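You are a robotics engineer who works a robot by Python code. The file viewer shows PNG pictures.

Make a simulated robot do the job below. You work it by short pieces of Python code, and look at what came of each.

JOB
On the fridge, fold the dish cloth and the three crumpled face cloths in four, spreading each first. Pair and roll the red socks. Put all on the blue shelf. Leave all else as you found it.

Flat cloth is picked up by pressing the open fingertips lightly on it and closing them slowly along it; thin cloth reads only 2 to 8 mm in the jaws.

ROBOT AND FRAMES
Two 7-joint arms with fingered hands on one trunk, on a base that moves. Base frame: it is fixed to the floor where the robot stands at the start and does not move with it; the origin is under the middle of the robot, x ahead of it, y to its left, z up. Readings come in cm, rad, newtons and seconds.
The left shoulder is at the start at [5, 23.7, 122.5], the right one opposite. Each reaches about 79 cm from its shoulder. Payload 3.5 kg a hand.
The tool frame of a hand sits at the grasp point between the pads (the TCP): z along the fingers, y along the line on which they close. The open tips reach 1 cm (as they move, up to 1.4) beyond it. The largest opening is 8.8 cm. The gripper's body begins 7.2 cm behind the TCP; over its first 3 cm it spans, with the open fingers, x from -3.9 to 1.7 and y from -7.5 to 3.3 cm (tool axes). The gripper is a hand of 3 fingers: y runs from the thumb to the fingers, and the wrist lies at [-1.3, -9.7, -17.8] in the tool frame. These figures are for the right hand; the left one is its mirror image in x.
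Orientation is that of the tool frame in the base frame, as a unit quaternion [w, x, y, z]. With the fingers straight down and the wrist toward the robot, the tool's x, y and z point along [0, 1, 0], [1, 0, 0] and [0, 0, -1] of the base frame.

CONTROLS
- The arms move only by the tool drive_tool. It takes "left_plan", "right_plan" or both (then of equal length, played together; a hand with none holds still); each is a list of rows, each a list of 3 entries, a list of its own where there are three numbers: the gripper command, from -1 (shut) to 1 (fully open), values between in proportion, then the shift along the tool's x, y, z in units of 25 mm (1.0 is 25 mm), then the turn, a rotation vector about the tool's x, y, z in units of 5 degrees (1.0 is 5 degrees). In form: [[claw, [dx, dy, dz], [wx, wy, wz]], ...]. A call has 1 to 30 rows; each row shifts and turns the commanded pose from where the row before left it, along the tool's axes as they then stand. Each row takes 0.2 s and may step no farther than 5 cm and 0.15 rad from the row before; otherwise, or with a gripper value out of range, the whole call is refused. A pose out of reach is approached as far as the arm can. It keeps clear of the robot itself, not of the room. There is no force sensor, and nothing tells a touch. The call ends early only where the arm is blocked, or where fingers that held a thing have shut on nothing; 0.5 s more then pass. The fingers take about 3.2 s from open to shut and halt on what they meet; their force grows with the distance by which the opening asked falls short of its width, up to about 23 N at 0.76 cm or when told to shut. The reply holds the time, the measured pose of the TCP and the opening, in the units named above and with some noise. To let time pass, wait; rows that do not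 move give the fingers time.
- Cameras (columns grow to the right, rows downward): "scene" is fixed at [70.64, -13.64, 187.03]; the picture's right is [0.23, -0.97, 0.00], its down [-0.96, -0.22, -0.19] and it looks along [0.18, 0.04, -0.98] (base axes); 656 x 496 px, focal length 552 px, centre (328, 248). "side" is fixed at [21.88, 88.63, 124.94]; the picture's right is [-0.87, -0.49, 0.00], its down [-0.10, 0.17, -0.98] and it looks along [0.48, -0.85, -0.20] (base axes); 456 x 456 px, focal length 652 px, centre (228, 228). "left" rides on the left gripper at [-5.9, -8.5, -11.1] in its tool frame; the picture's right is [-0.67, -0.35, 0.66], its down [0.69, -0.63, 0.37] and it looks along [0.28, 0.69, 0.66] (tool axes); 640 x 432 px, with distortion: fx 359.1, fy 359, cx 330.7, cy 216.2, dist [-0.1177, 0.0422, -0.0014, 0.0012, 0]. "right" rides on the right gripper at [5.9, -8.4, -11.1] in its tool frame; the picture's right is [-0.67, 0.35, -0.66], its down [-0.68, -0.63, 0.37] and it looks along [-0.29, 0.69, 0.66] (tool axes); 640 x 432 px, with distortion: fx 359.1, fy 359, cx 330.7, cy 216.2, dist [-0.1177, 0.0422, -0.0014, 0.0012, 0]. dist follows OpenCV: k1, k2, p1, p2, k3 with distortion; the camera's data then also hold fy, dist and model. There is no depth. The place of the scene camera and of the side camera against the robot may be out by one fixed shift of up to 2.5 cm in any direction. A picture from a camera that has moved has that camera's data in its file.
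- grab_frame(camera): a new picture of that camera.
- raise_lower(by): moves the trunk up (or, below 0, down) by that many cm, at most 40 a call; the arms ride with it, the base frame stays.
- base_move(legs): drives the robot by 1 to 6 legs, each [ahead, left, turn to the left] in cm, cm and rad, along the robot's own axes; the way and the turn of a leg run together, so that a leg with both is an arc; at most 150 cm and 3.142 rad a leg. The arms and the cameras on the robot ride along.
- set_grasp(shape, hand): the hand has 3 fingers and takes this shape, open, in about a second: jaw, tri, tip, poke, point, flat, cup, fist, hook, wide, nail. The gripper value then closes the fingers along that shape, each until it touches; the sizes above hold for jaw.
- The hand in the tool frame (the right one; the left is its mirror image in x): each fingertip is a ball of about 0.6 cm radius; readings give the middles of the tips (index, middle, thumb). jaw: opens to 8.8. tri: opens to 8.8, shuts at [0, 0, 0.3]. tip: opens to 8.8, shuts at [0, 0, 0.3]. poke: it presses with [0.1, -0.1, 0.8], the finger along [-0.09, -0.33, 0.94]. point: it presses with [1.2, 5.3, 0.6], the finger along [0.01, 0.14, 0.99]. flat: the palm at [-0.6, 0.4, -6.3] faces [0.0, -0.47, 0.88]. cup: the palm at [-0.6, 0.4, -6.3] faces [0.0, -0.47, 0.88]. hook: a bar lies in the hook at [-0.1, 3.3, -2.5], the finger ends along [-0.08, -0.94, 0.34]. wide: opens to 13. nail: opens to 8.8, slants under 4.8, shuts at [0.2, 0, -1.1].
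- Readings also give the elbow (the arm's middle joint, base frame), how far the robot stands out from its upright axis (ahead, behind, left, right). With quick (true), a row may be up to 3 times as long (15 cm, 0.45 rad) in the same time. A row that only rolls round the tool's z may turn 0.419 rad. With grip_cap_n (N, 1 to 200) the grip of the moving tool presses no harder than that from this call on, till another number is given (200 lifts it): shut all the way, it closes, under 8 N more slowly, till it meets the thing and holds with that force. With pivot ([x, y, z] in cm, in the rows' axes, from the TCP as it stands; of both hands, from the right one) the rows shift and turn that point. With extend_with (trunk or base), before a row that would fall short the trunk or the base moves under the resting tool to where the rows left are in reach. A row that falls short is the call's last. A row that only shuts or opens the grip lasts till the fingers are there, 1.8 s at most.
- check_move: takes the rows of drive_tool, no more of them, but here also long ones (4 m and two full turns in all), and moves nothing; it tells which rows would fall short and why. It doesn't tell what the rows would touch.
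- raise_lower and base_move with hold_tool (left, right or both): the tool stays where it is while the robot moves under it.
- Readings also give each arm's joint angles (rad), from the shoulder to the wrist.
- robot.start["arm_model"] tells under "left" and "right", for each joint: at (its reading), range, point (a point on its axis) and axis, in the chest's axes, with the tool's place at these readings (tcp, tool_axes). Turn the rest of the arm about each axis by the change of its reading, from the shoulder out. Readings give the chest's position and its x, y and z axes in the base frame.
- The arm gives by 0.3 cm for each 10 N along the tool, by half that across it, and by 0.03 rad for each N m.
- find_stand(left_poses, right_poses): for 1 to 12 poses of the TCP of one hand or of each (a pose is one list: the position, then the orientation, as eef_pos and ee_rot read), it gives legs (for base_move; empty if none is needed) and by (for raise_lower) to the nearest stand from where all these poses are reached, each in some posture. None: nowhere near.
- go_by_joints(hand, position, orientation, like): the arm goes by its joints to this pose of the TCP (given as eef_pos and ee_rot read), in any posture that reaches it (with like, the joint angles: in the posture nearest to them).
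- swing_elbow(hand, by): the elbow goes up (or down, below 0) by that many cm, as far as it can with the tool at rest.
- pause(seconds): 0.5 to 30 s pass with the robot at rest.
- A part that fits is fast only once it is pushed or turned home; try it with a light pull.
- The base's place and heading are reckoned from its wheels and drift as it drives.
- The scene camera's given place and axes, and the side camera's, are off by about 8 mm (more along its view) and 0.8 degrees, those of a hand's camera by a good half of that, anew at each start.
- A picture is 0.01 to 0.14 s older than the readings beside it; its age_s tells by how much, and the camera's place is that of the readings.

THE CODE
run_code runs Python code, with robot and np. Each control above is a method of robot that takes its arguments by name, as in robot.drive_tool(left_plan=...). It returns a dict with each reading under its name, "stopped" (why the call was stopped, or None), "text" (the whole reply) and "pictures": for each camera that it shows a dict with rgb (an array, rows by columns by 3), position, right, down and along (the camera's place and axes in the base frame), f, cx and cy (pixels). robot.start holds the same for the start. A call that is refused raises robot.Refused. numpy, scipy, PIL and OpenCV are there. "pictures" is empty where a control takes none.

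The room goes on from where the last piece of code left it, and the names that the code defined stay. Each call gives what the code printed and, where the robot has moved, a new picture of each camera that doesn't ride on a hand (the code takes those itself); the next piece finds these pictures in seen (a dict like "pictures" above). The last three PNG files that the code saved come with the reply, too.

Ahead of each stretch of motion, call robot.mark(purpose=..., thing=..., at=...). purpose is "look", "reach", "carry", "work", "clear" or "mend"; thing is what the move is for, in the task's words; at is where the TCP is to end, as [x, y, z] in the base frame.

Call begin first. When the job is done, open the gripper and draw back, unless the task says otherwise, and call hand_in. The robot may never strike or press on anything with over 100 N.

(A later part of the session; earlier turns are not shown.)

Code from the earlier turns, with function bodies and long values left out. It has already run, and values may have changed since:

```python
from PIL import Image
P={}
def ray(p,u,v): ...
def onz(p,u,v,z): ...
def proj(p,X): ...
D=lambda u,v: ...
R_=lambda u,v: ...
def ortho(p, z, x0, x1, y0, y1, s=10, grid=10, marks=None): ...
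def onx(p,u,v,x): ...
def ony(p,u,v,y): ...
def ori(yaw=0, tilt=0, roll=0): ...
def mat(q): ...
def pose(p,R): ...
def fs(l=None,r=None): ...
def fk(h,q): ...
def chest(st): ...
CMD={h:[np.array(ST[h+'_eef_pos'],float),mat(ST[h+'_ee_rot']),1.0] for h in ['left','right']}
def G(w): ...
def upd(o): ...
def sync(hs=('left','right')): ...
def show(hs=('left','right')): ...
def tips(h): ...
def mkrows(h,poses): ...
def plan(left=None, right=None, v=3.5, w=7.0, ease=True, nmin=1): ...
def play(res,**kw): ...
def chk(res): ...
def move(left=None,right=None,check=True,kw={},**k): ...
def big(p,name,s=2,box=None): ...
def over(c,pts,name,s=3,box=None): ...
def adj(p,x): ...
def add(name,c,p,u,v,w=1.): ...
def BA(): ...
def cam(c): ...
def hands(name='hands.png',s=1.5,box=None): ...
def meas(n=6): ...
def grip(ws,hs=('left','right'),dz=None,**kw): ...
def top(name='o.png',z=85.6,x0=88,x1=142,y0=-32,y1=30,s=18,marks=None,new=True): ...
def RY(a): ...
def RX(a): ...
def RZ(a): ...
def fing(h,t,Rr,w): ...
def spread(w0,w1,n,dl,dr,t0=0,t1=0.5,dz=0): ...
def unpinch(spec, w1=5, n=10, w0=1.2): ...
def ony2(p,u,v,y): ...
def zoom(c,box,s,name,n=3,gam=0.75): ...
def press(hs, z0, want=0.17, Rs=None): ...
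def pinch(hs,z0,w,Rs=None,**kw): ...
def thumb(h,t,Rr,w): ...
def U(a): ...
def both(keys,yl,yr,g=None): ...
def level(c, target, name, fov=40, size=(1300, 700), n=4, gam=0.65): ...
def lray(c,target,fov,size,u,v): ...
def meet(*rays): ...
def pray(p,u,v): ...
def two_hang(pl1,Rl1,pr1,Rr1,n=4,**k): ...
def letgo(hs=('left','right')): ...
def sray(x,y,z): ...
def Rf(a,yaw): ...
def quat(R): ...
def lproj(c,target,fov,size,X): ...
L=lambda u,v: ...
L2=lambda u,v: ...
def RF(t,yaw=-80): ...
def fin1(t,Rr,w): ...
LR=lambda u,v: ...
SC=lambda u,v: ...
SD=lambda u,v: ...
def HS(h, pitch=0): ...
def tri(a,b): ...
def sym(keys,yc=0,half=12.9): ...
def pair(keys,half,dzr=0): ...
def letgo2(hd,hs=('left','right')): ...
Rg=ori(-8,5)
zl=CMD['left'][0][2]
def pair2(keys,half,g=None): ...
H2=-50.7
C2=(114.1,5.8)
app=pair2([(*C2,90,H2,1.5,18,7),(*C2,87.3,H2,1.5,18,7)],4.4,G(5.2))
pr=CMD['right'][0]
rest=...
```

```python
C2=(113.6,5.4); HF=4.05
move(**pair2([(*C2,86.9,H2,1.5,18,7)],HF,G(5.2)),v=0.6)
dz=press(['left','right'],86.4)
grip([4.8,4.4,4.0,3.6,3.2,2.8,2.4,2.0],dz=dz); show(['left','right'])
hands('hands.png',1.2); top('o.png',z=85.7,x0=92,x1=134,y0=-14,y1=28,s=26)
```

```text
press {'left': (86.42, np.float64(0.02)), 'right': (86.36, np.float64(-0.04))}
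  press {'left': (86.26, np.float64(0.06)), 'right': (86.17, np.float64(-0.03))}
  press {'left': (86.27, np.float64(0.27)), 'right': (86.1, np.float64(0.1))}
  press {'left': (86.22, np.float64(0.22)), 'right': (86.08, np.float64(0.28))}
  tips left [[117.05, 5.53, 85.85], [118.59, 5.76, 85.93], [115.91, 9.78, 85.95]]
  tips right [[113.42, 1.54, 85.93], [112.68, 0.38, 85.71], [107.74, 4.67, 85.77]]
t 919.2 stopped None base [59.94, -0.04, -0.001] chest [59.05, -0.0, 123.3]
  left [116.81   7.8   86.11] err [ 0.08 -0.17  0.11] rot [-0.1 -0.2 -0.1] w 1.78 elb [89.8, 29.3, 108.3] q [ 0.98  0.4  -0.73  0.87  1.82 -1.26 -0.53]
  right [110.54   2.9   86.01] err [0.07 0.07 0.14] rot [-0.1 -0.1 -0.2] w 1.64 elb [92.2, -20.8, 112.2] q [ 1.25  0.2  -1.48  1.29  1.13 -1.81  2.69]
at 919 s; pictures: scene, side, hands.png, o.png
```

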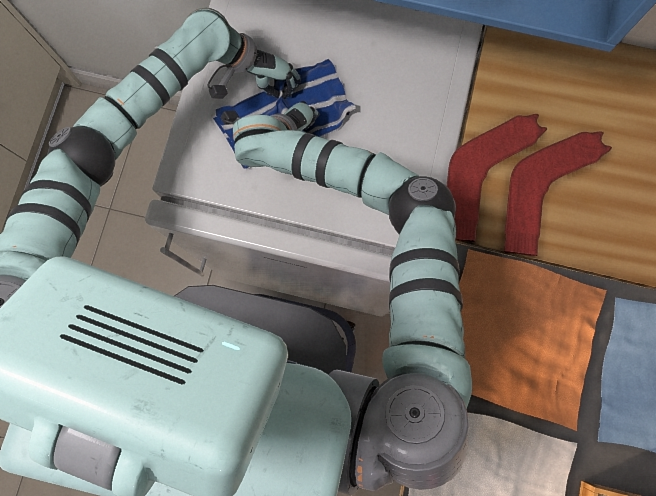

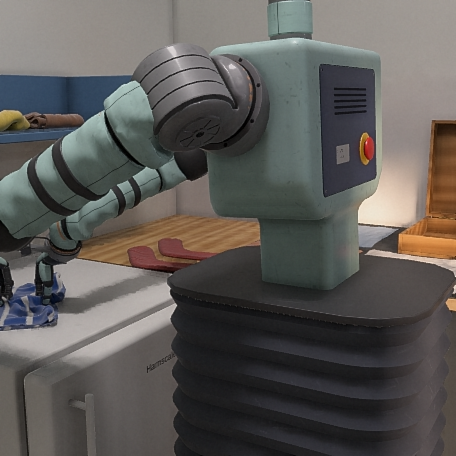

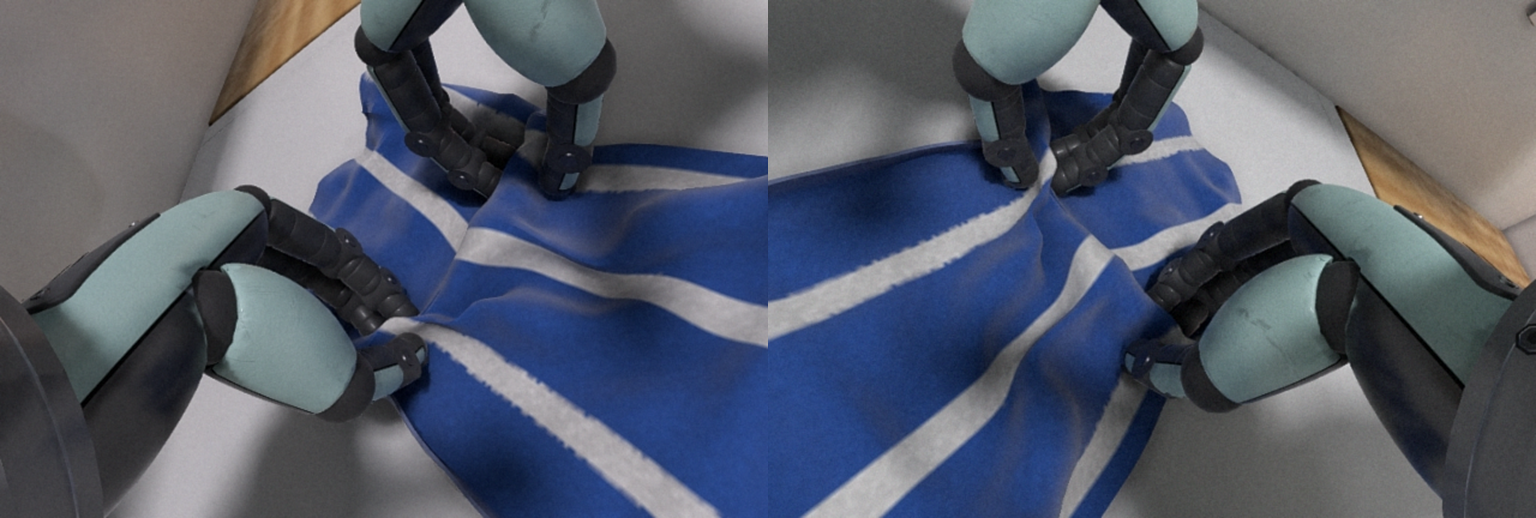

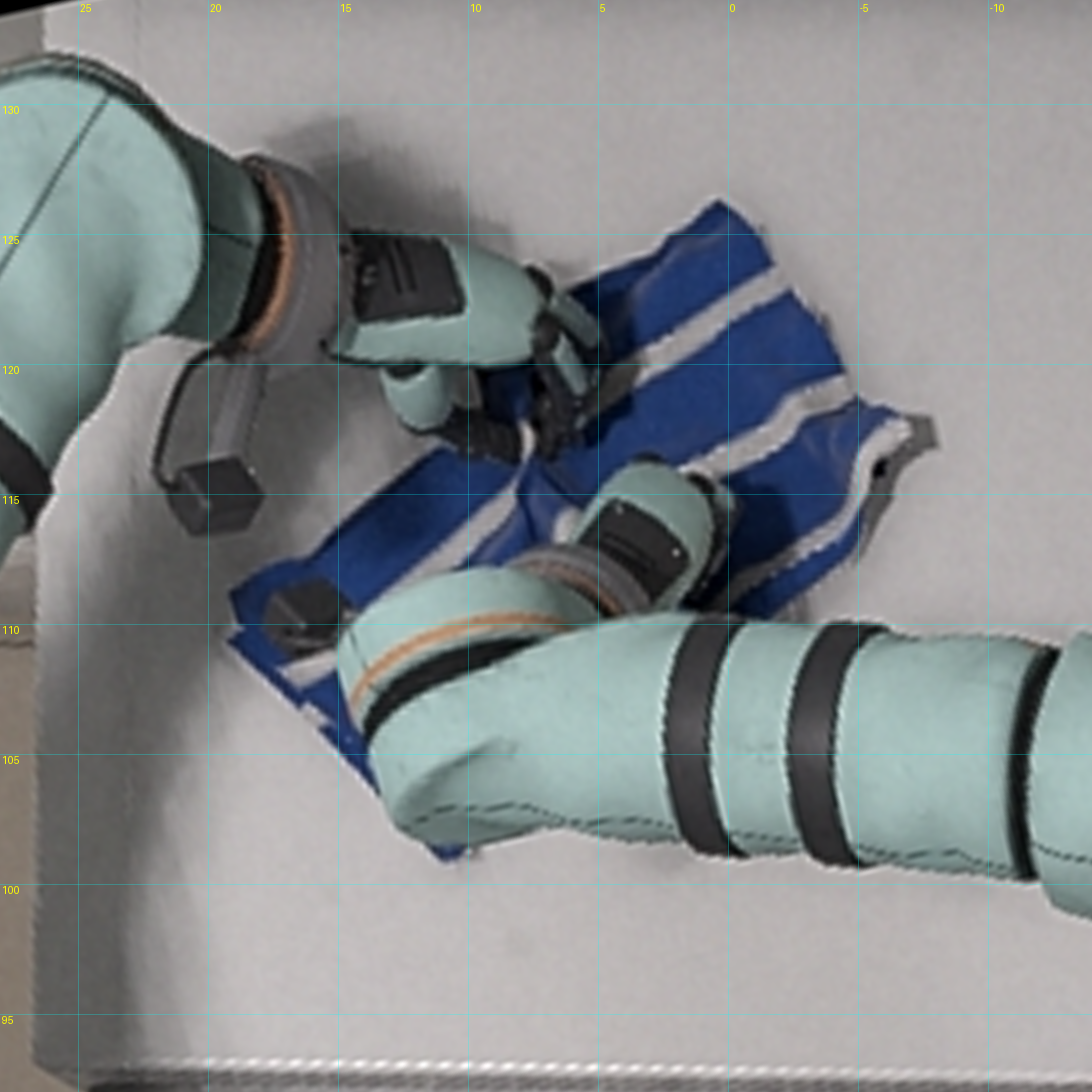

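```python
robot.mark(purpose='work',thing='dish cloth',at=[111,1,101])
grip([1.6,1.2,0,0]); show(['left','right'])
move(**pair2([(*C2,88.5,H2,3,18,7),(113.6,5.3,92,H2+1,9,18,7)],HF),v=1.6); show(['left','right'])
hands('hands.png',1.2); top('o.png',z=86,x0=92,x1=134,y0=-14,y1=28,s=26); zoom('side',(0,220,120,350),7,'s.png',n=2)
```

```text
t 920.7 stopped None base [59.94, -0.04, -0.001] chest [59.04, 0.03, 123.3]
  left [116.82   7.86  86.12] err [ 0.09 -0.11  0.12] rot [-0.1 -0.2  0. ] w 0.76 elb [89.8, 29.3, 108.4] q [ 0.98  0.41 -0.73  0.87  1.82 -1.26 -0.53]
  right [110.51   2.93  85.99] err [0.04 0.1  0.12] rot [-0.1 -0.1 -0.2] w 0.84 elb [92.2, -20.8, 112.2] q [ 1.25  0.2  -1.48  1.29  1.13 -1.81  2.69]
t 922.5 stopped None base [59.94, -0.04, -0.001] chest [59.14, 0.04, 123.24]
  left [116.75   7.79  92.03] err [ 0.06 -0.13  0.03] rot [ 0.1  0.1 -0.1] w 0.32 elb [89.0, 32.7, 108.6] q [ 0.94  0.51 -0.67  1.11  1.87 -1.26 -0.43]
  right [110.53   2.75  91.95] err [ 0.02  0.07 -0.05] rot [ 0.3 -0.3 -0.1] w 0.5 elb [93.3, -21.3, 114.8] q [ 1.33  0.24 -1.46  1.46  1.21 -2.05  2.83]
at 924 s; pictures: scene, side, hands.png, o.png, s.png
```

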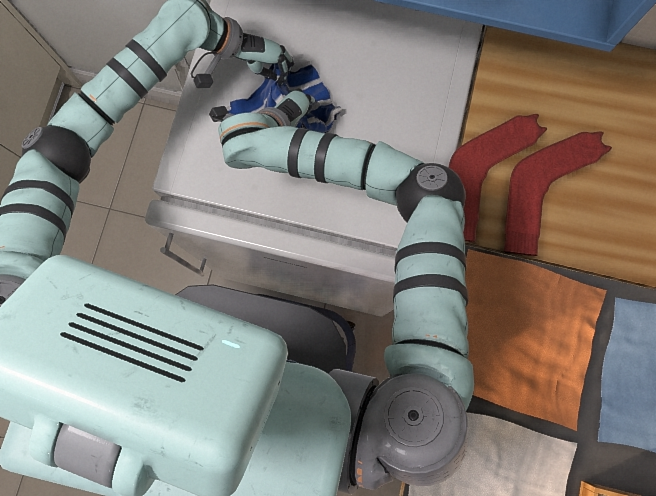

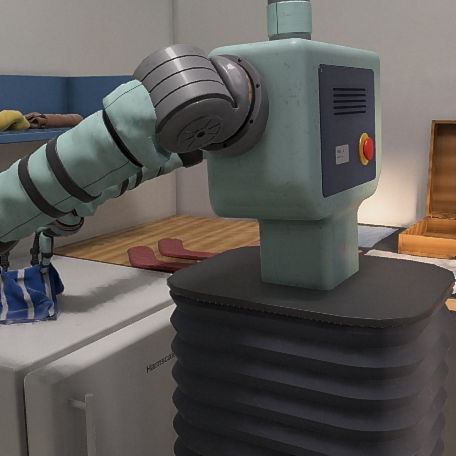

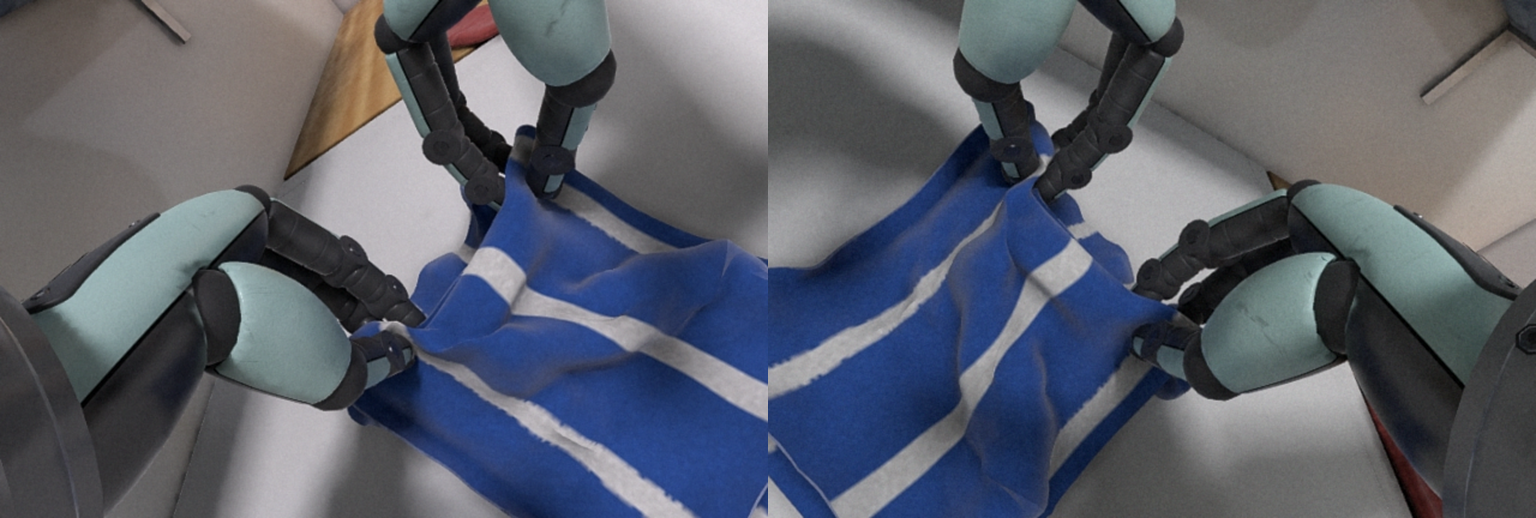

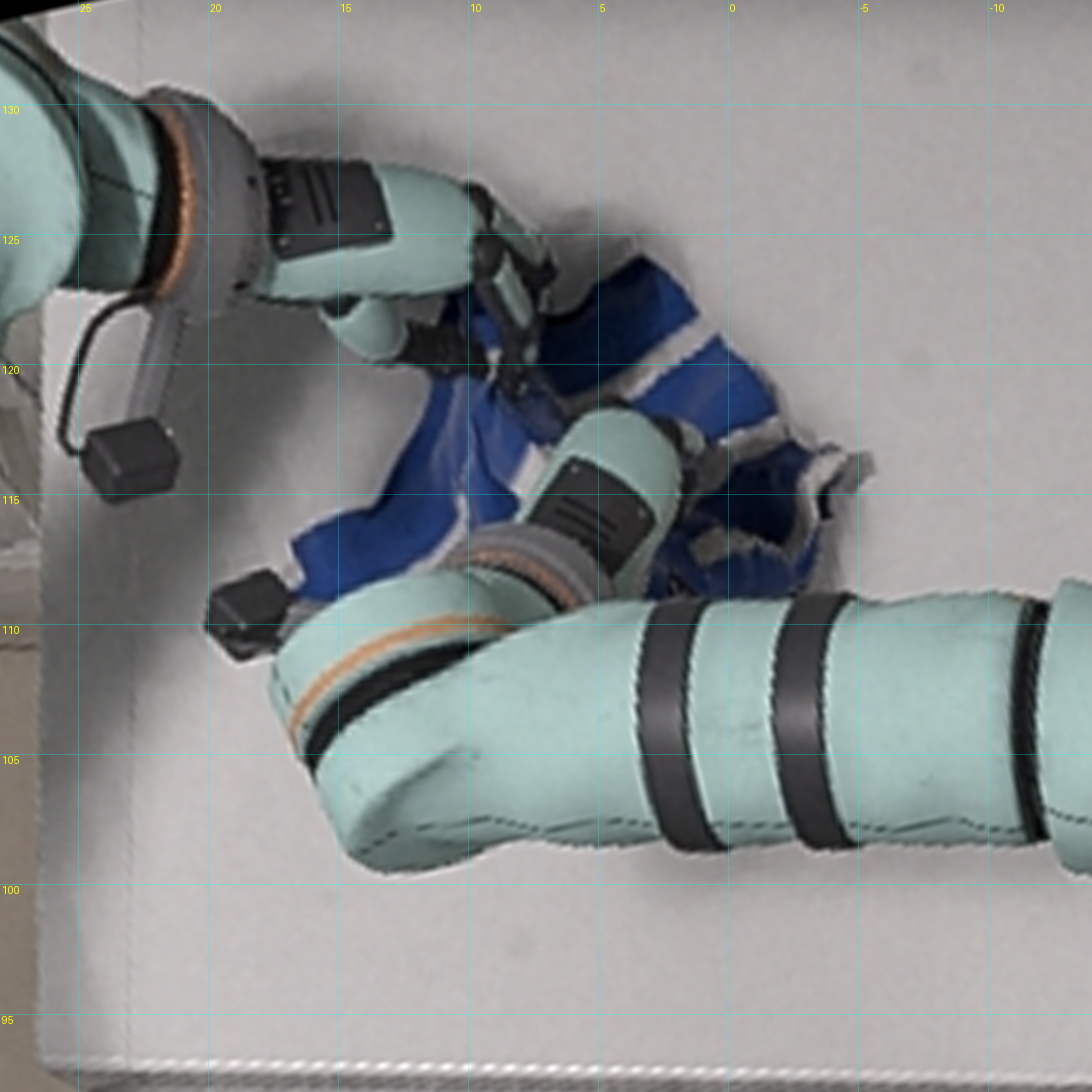

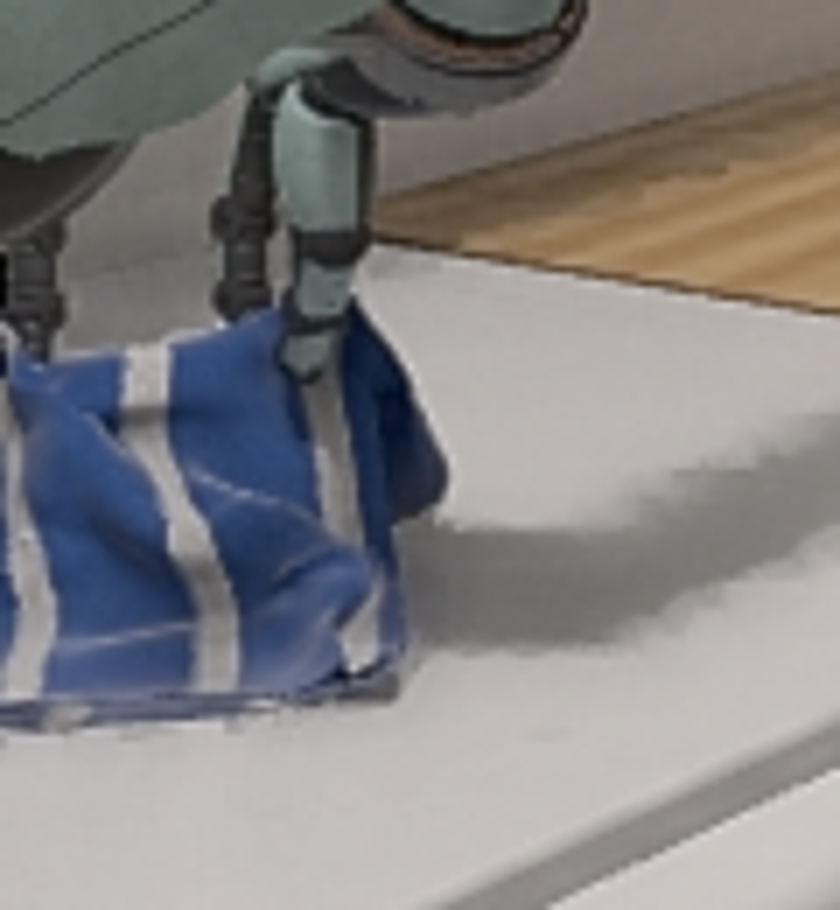

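```python
HF=4.35
k=[(113.8,4.8,97,H2+6,18,18,7),(114.5,3.5,101.3,-30,30,18,7),(117,1,101.3,0,40,18,7)]
move(**pair2(k,HF),v=2.0,w=5); show(['left','right'])
hands('hands.png',1.2); zoom('side',(0,170,130,330),6,'s.png',n=1); top('o.png',z=90,x0=100,x1=134,y0=-18,y1=22,s=26)
```

```text
t 929.8 stopped None base [59.94, -0.04, -0.001] chest [59.07, -0.06, 123.28]
  left [117.08   5.09 101.32] err [ 0.08 -0.26  0.02] rot [-0.2  0.   0.1] w 0.18 elb [77.9, 28.0, 96.9] q [ 0.46  0.21 -0.35  1.83  0.35 -0.88  0.57]
  right [116.93  -3.27 101.22] err [-0.07  0.08 -0.08] rot [ 0.1 -0.1  0.1] w 0.26 elb [92.8, -34.8, 125.0] q [ 1.54  0.77 -1.87  1.83  0.03 -1.12  2.56]
at 930 s; pictures: scene, side, hands.png, s.png, o.png
```

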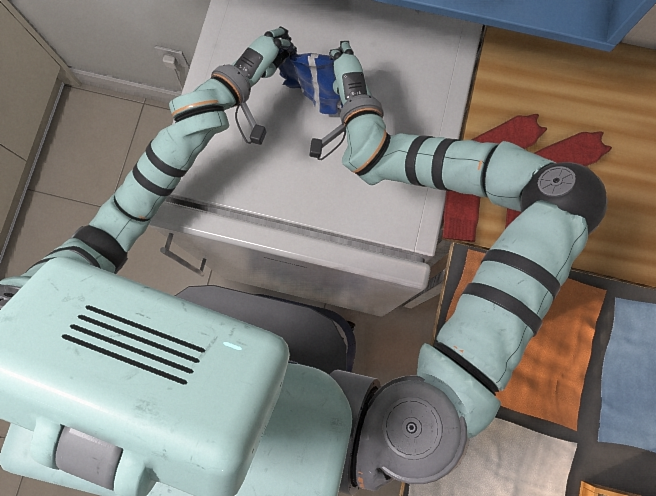

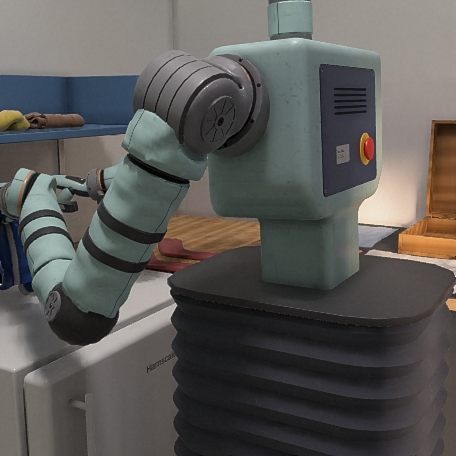

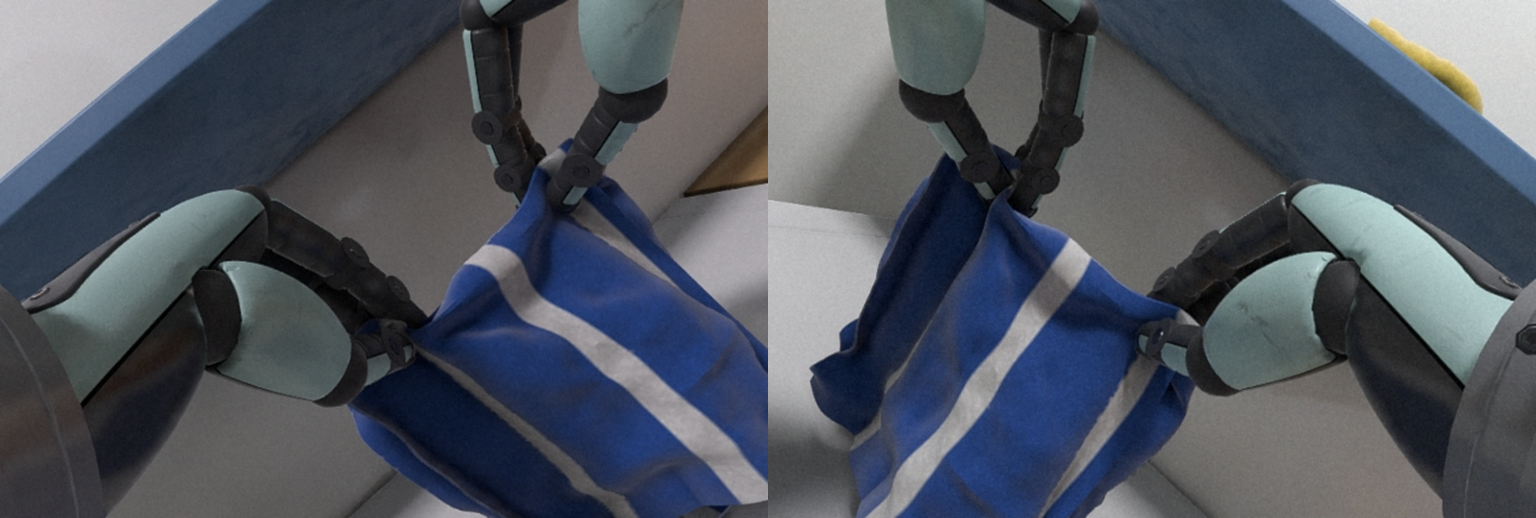

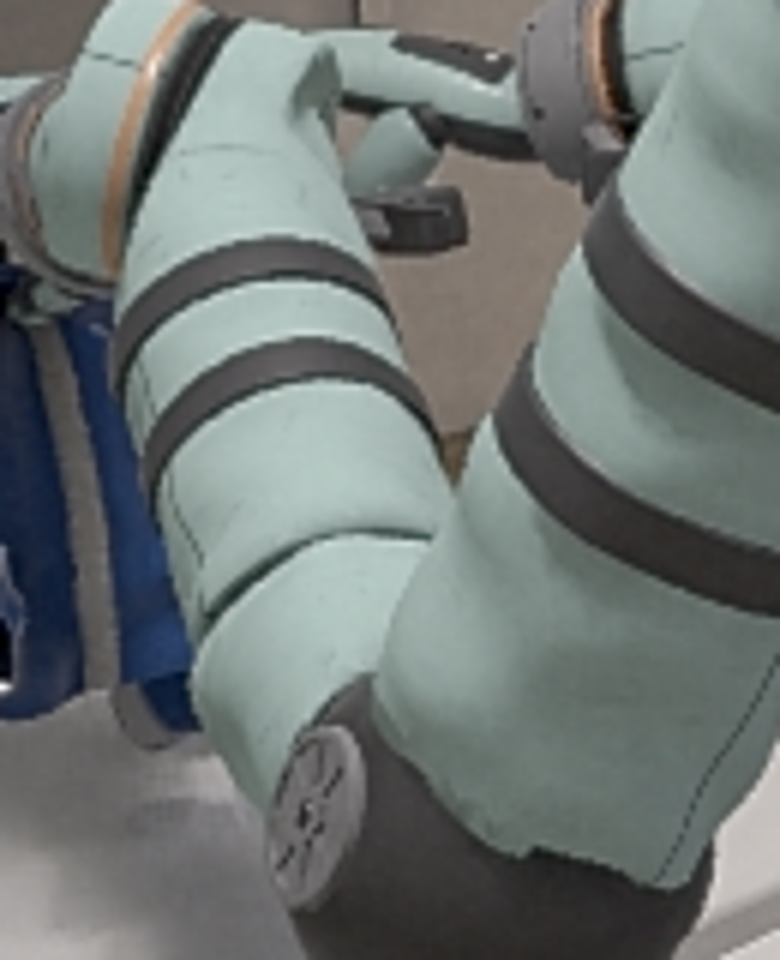

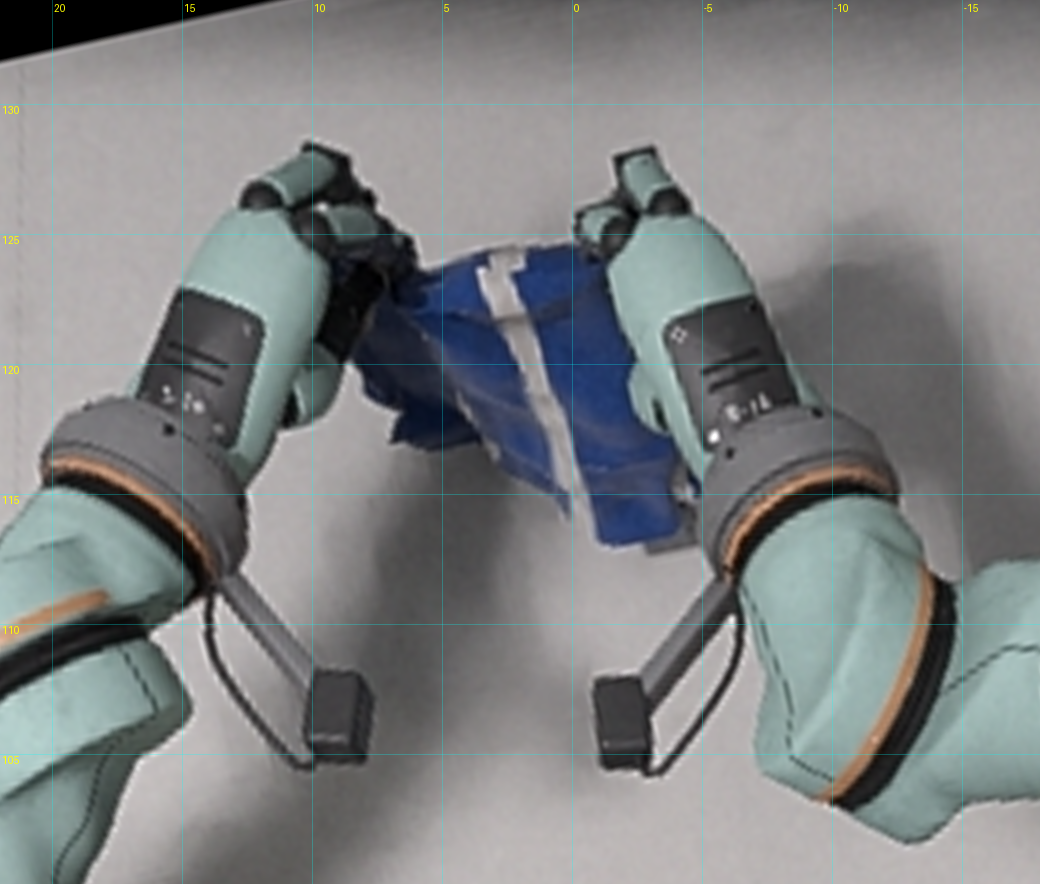

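```python
robot.mark(purpose='work',thing='dish cloth',at=[102,-3.3,87.3])
k=[(116,1,99,0,40,18,7),(113.5,1,96.8,0,39,18,7),(110.5,1,94.3,0,38,18,7),(107,1,91.5,0,37,18,7),(104,1,89,0,36,18,7),(102,1,87.8,0,36,18,7),(101.2,1,87.3,0,36,18,7)]
move(**pair2(k,HF),v=1.8,w=5); show(['left','right'])
hands('hands.png',1.2); top('o.png',z=86,x0=95,x1=124,y0=-16,y1=18,s=32)
```

```text
t 933.3 stopped None base [59.94, -0.04, -0.001] chest [58.87, -0.09, 123.33]
  left [101.34   5.08  87.49] err [ 0.14 -0.27  0.19] rot [-0.3 -0.1  0. ] w 0.18 elb [60.8, 29.2, 93.5] q [-0.09  0.22 -0.55  2.   -0.05 -0.58  0.58]
  right [101.2   -3.24  87.34] err [0.   0.11 0.04] rot [ 0.3 -0.2 -0.2] w 0.26 elb [89.0, -36.0, 111.2] q [ 1.08  0.67 -1.89  1.99 -0.13 -1.55  2.58]
at 933 s; pictures: scene, side, hands.png, o.png
```

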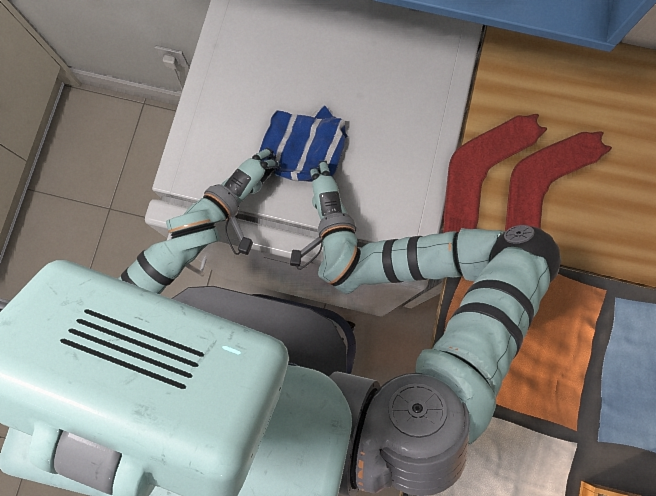

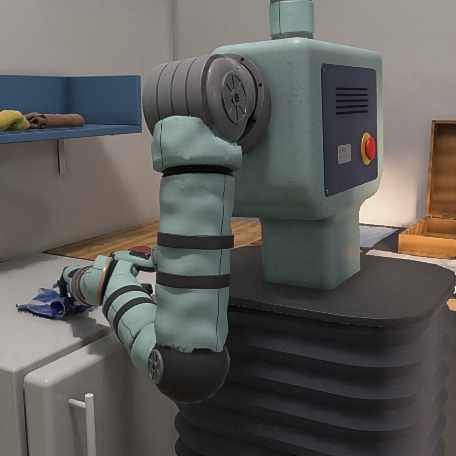

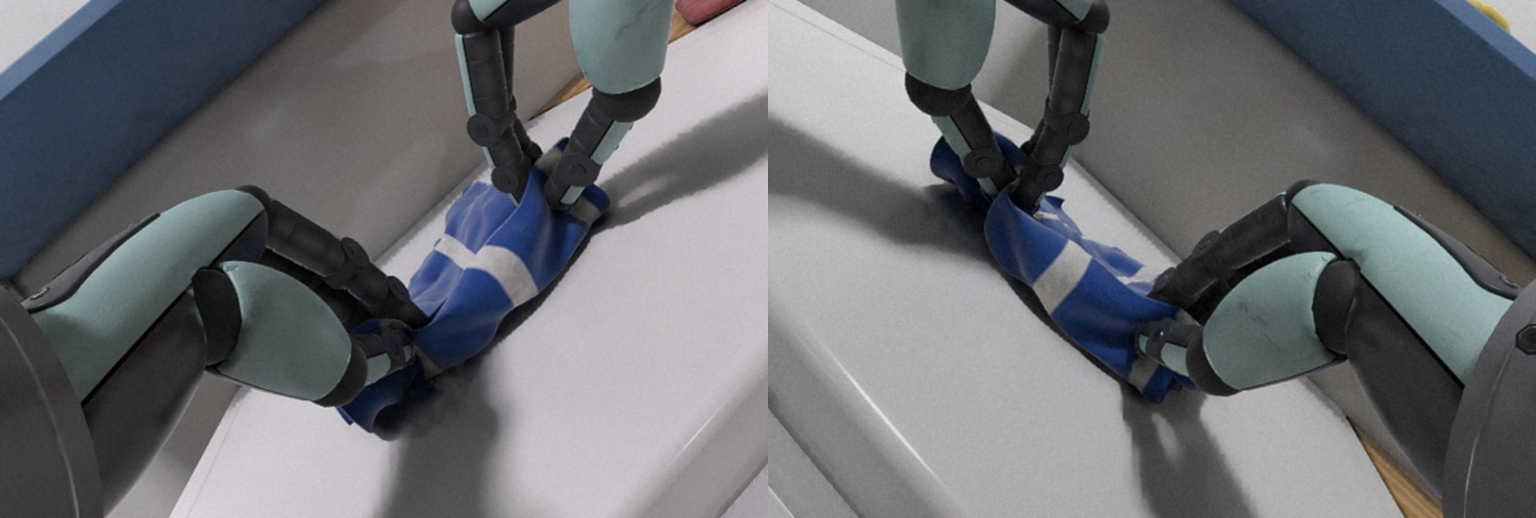

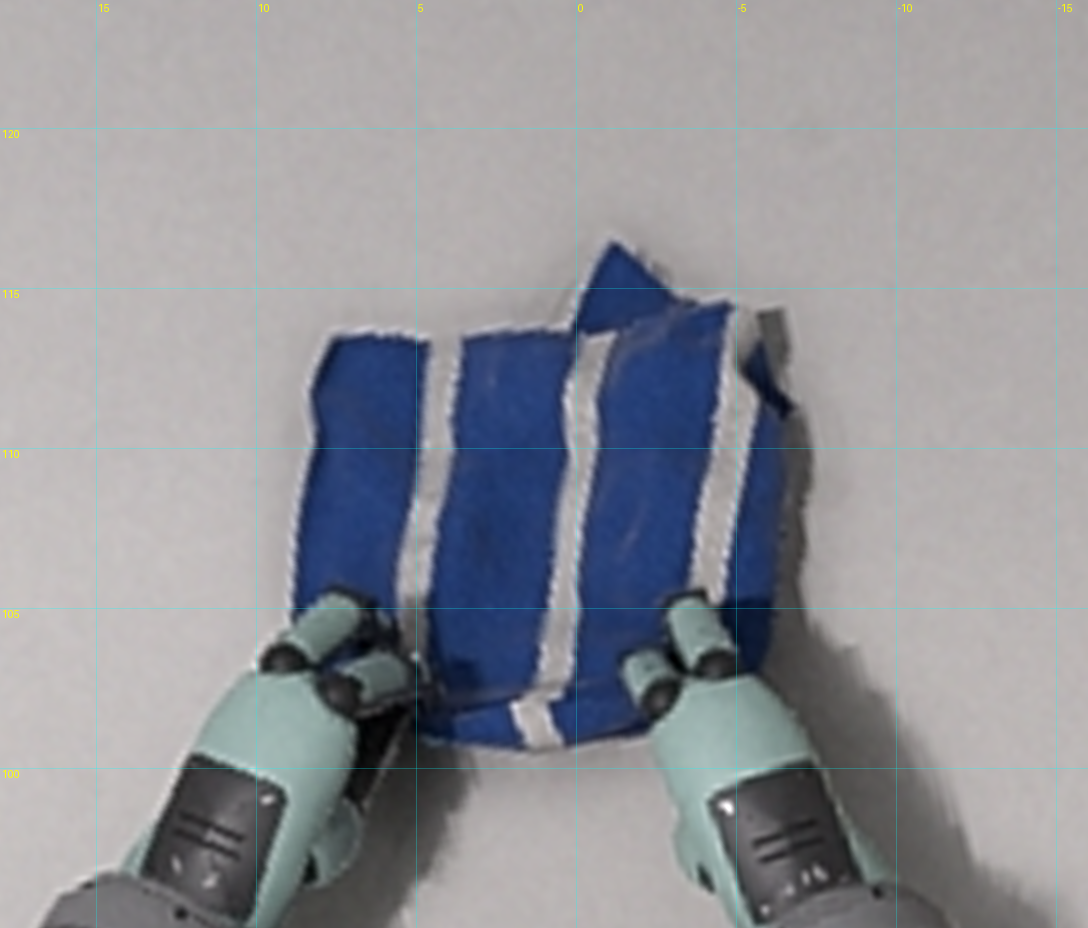

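```python
robot.mark(purpose='mend',thing='dish cloth',at=[108,-3.4,104])
HF=4.45
k=[(103.5,1,92,0,35,16,7),(107,1,98,0,32,14,7),(109,1,104,0,30,13,7)]
move(**pair2(k,HF),v=2.6,w=5); show(['left','right'])
T=(109,1,96)
a=level('left',T,None,fov=80,size=(800,900),gam=0.5,n=2); cl=P['left']['position'].copy()
b=level('right',T,None,fov=80,size=(800,900),gam=0.5,n=2); cr=P['right']['position'].copy()
Image.fromarray(np.hstack([np.array(a),np.array(b)])).save('l.png')
zoom('side',(0,170,130,330),6,'s.png',n=1,gam=0.55); top('o.png',z=90,x0=98,x1=126,y0=-14,y1=18,s=32)
```

```text
t 935.6 stopped None base [59.93, -0.04, -0.001] chest [59.02, -0.09, 123.28]
  left [109.07   5.11 104.11] err [ 0.07 -0.34  0.11] rot [-0.4 -0.1  0.1] w 0.18 elb [76.7, 27.6, 96.3] q [ 0.42  0.2  -0.42  2.17  0.43 -1.48  0.9 ]
  right [108.89  -3.36 103.95] err [-0.11  0.09 -0.05] rot [0.6 0.  0.2] w 0.24 elb [91.7, -37.4, 125.0] q [ 1.49  0.86 -1.65  2.17  0.5  -1.41  2.35]
at 936 s; pictures: scene, side, l.png, s.png, o.png
```

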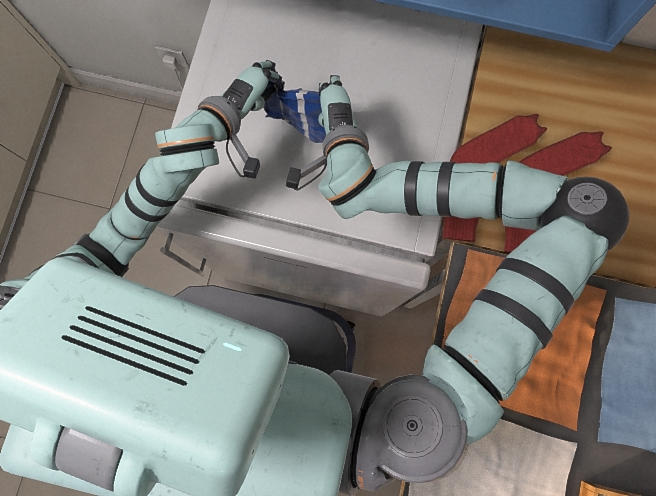

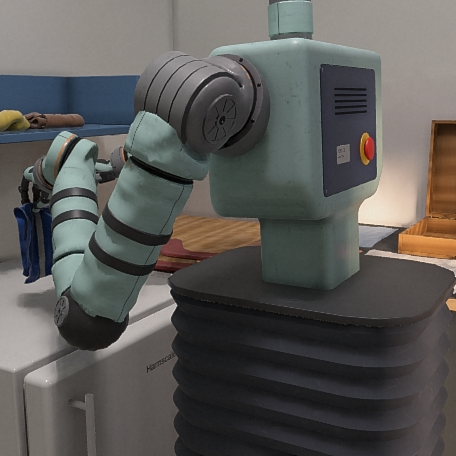

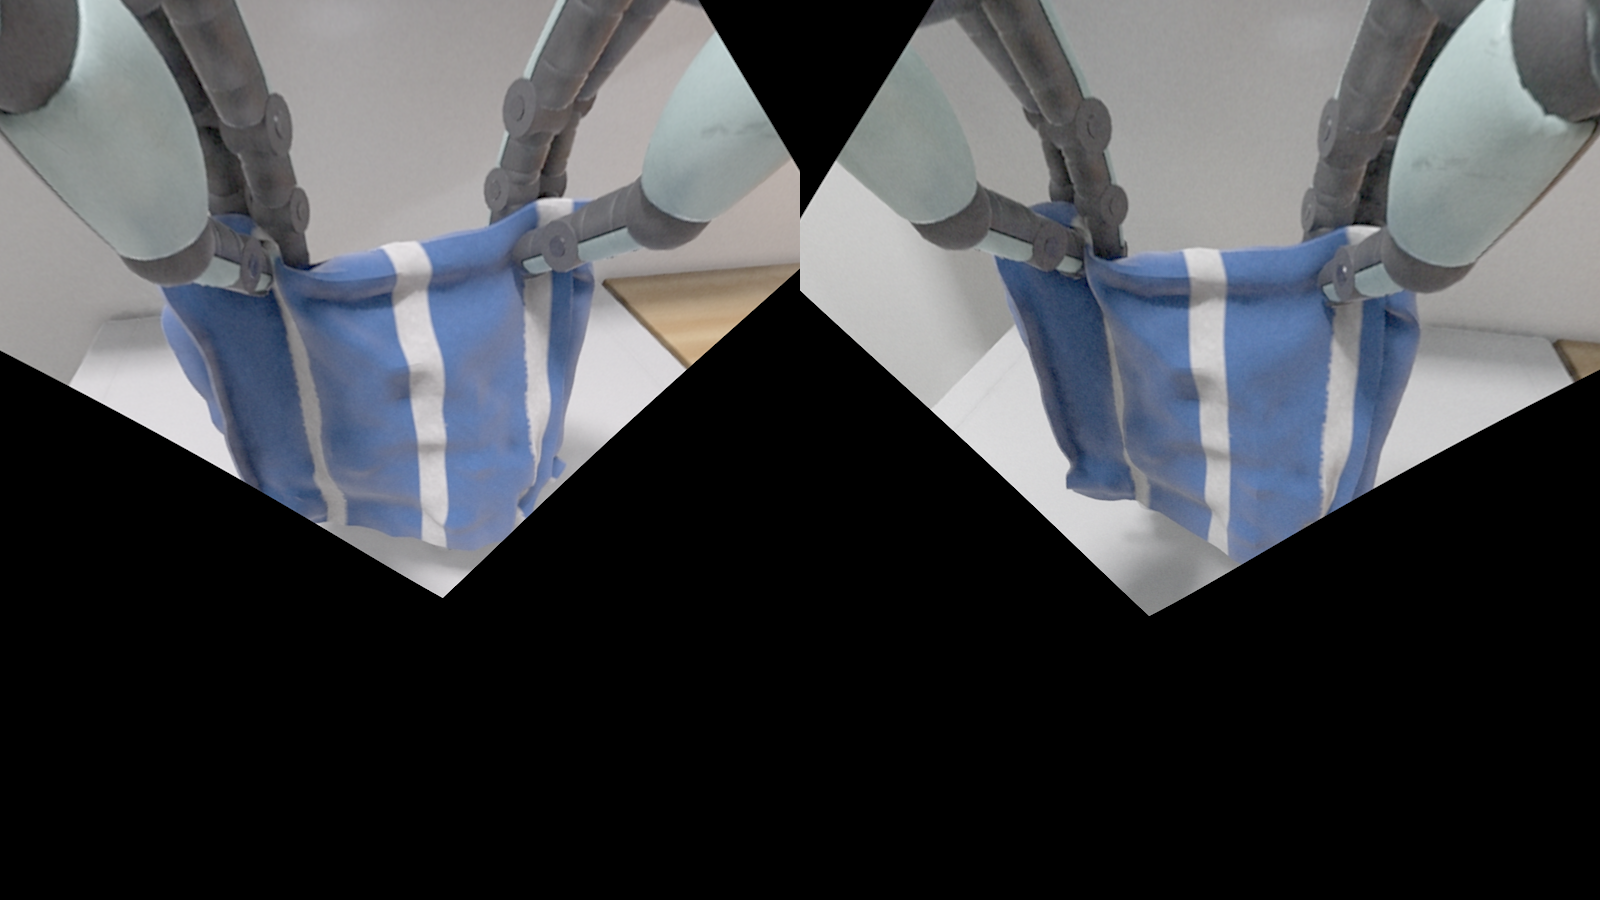

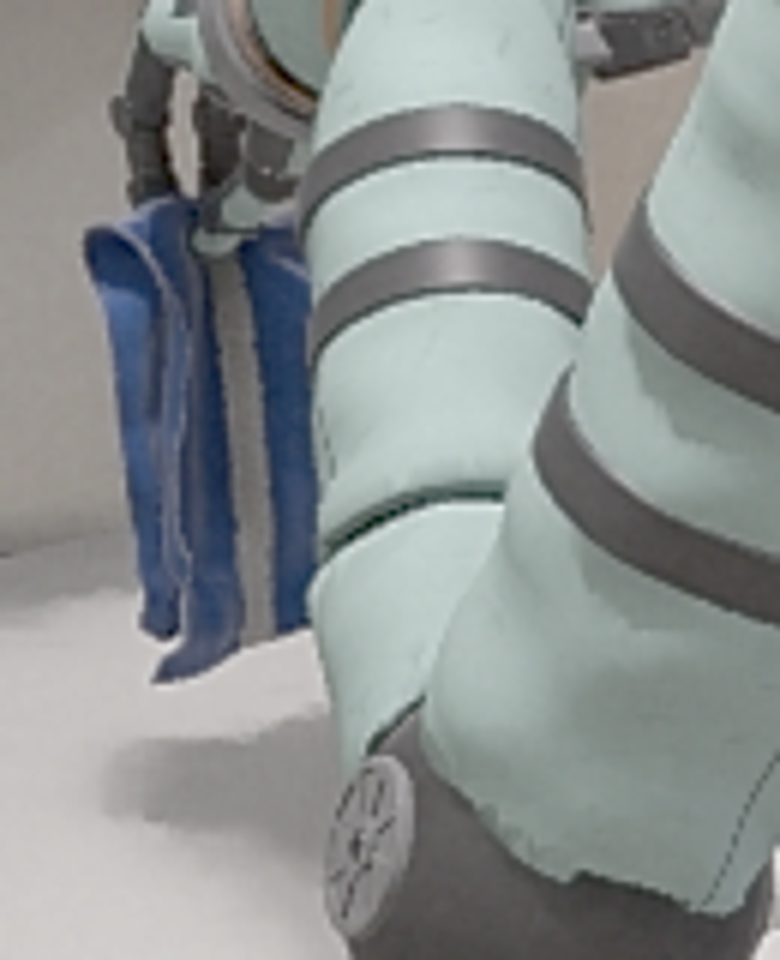

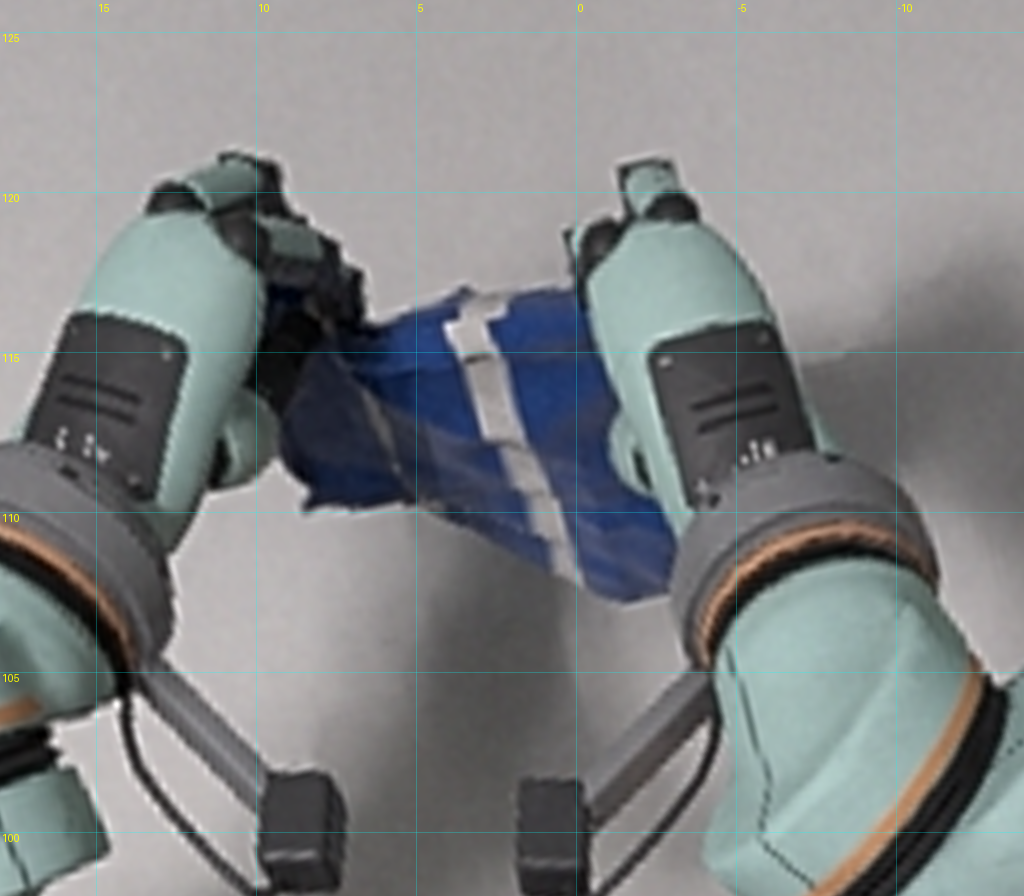

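```python
o=robot.swing_elbow(hand='left',by=24); upd(o); print(o['stopped']); show(['left','right'])
zoom('side',(0,180,100,310),9,'s.png',n=5,gam=0.5)
T=(109,1,96)
a=level('left',T,None,fov=60,size=(800,700),gam=0.5,n=2); b=level('right',T,None,fov=60,size=(800,700),gam=0.5,n=2)
Image.fromarray(np.hstack([np.array(a),np.array(b)])).save('l.png')
```

```text
None
t 938.0 stopped None base [59.93, -0.04, -0.001] chest [59.09, -0.07, 123.2]
  left [109.06   5.02 104.17] err [ 0.06 -0.43  0.17] rot [-0.5 -0.2 -0.1] w 0.18 elb [89.6, 40.3, 120.4] q [ 1.27  0.93 -1.42  2.2   0.48 -1.4   2.13]
  right [108.94  -3.35 103.92] err [-0.06  0.1  -0.08] rot [ 0.5 -0.   0.2] w 0.24 elb [91.7, -37.4, 125.0] q [ 1.5   0.86 -1.65  2.17  0.5  -1.42  2.35]
at 938 s; pictures: scene, side, s.png, l.png
```

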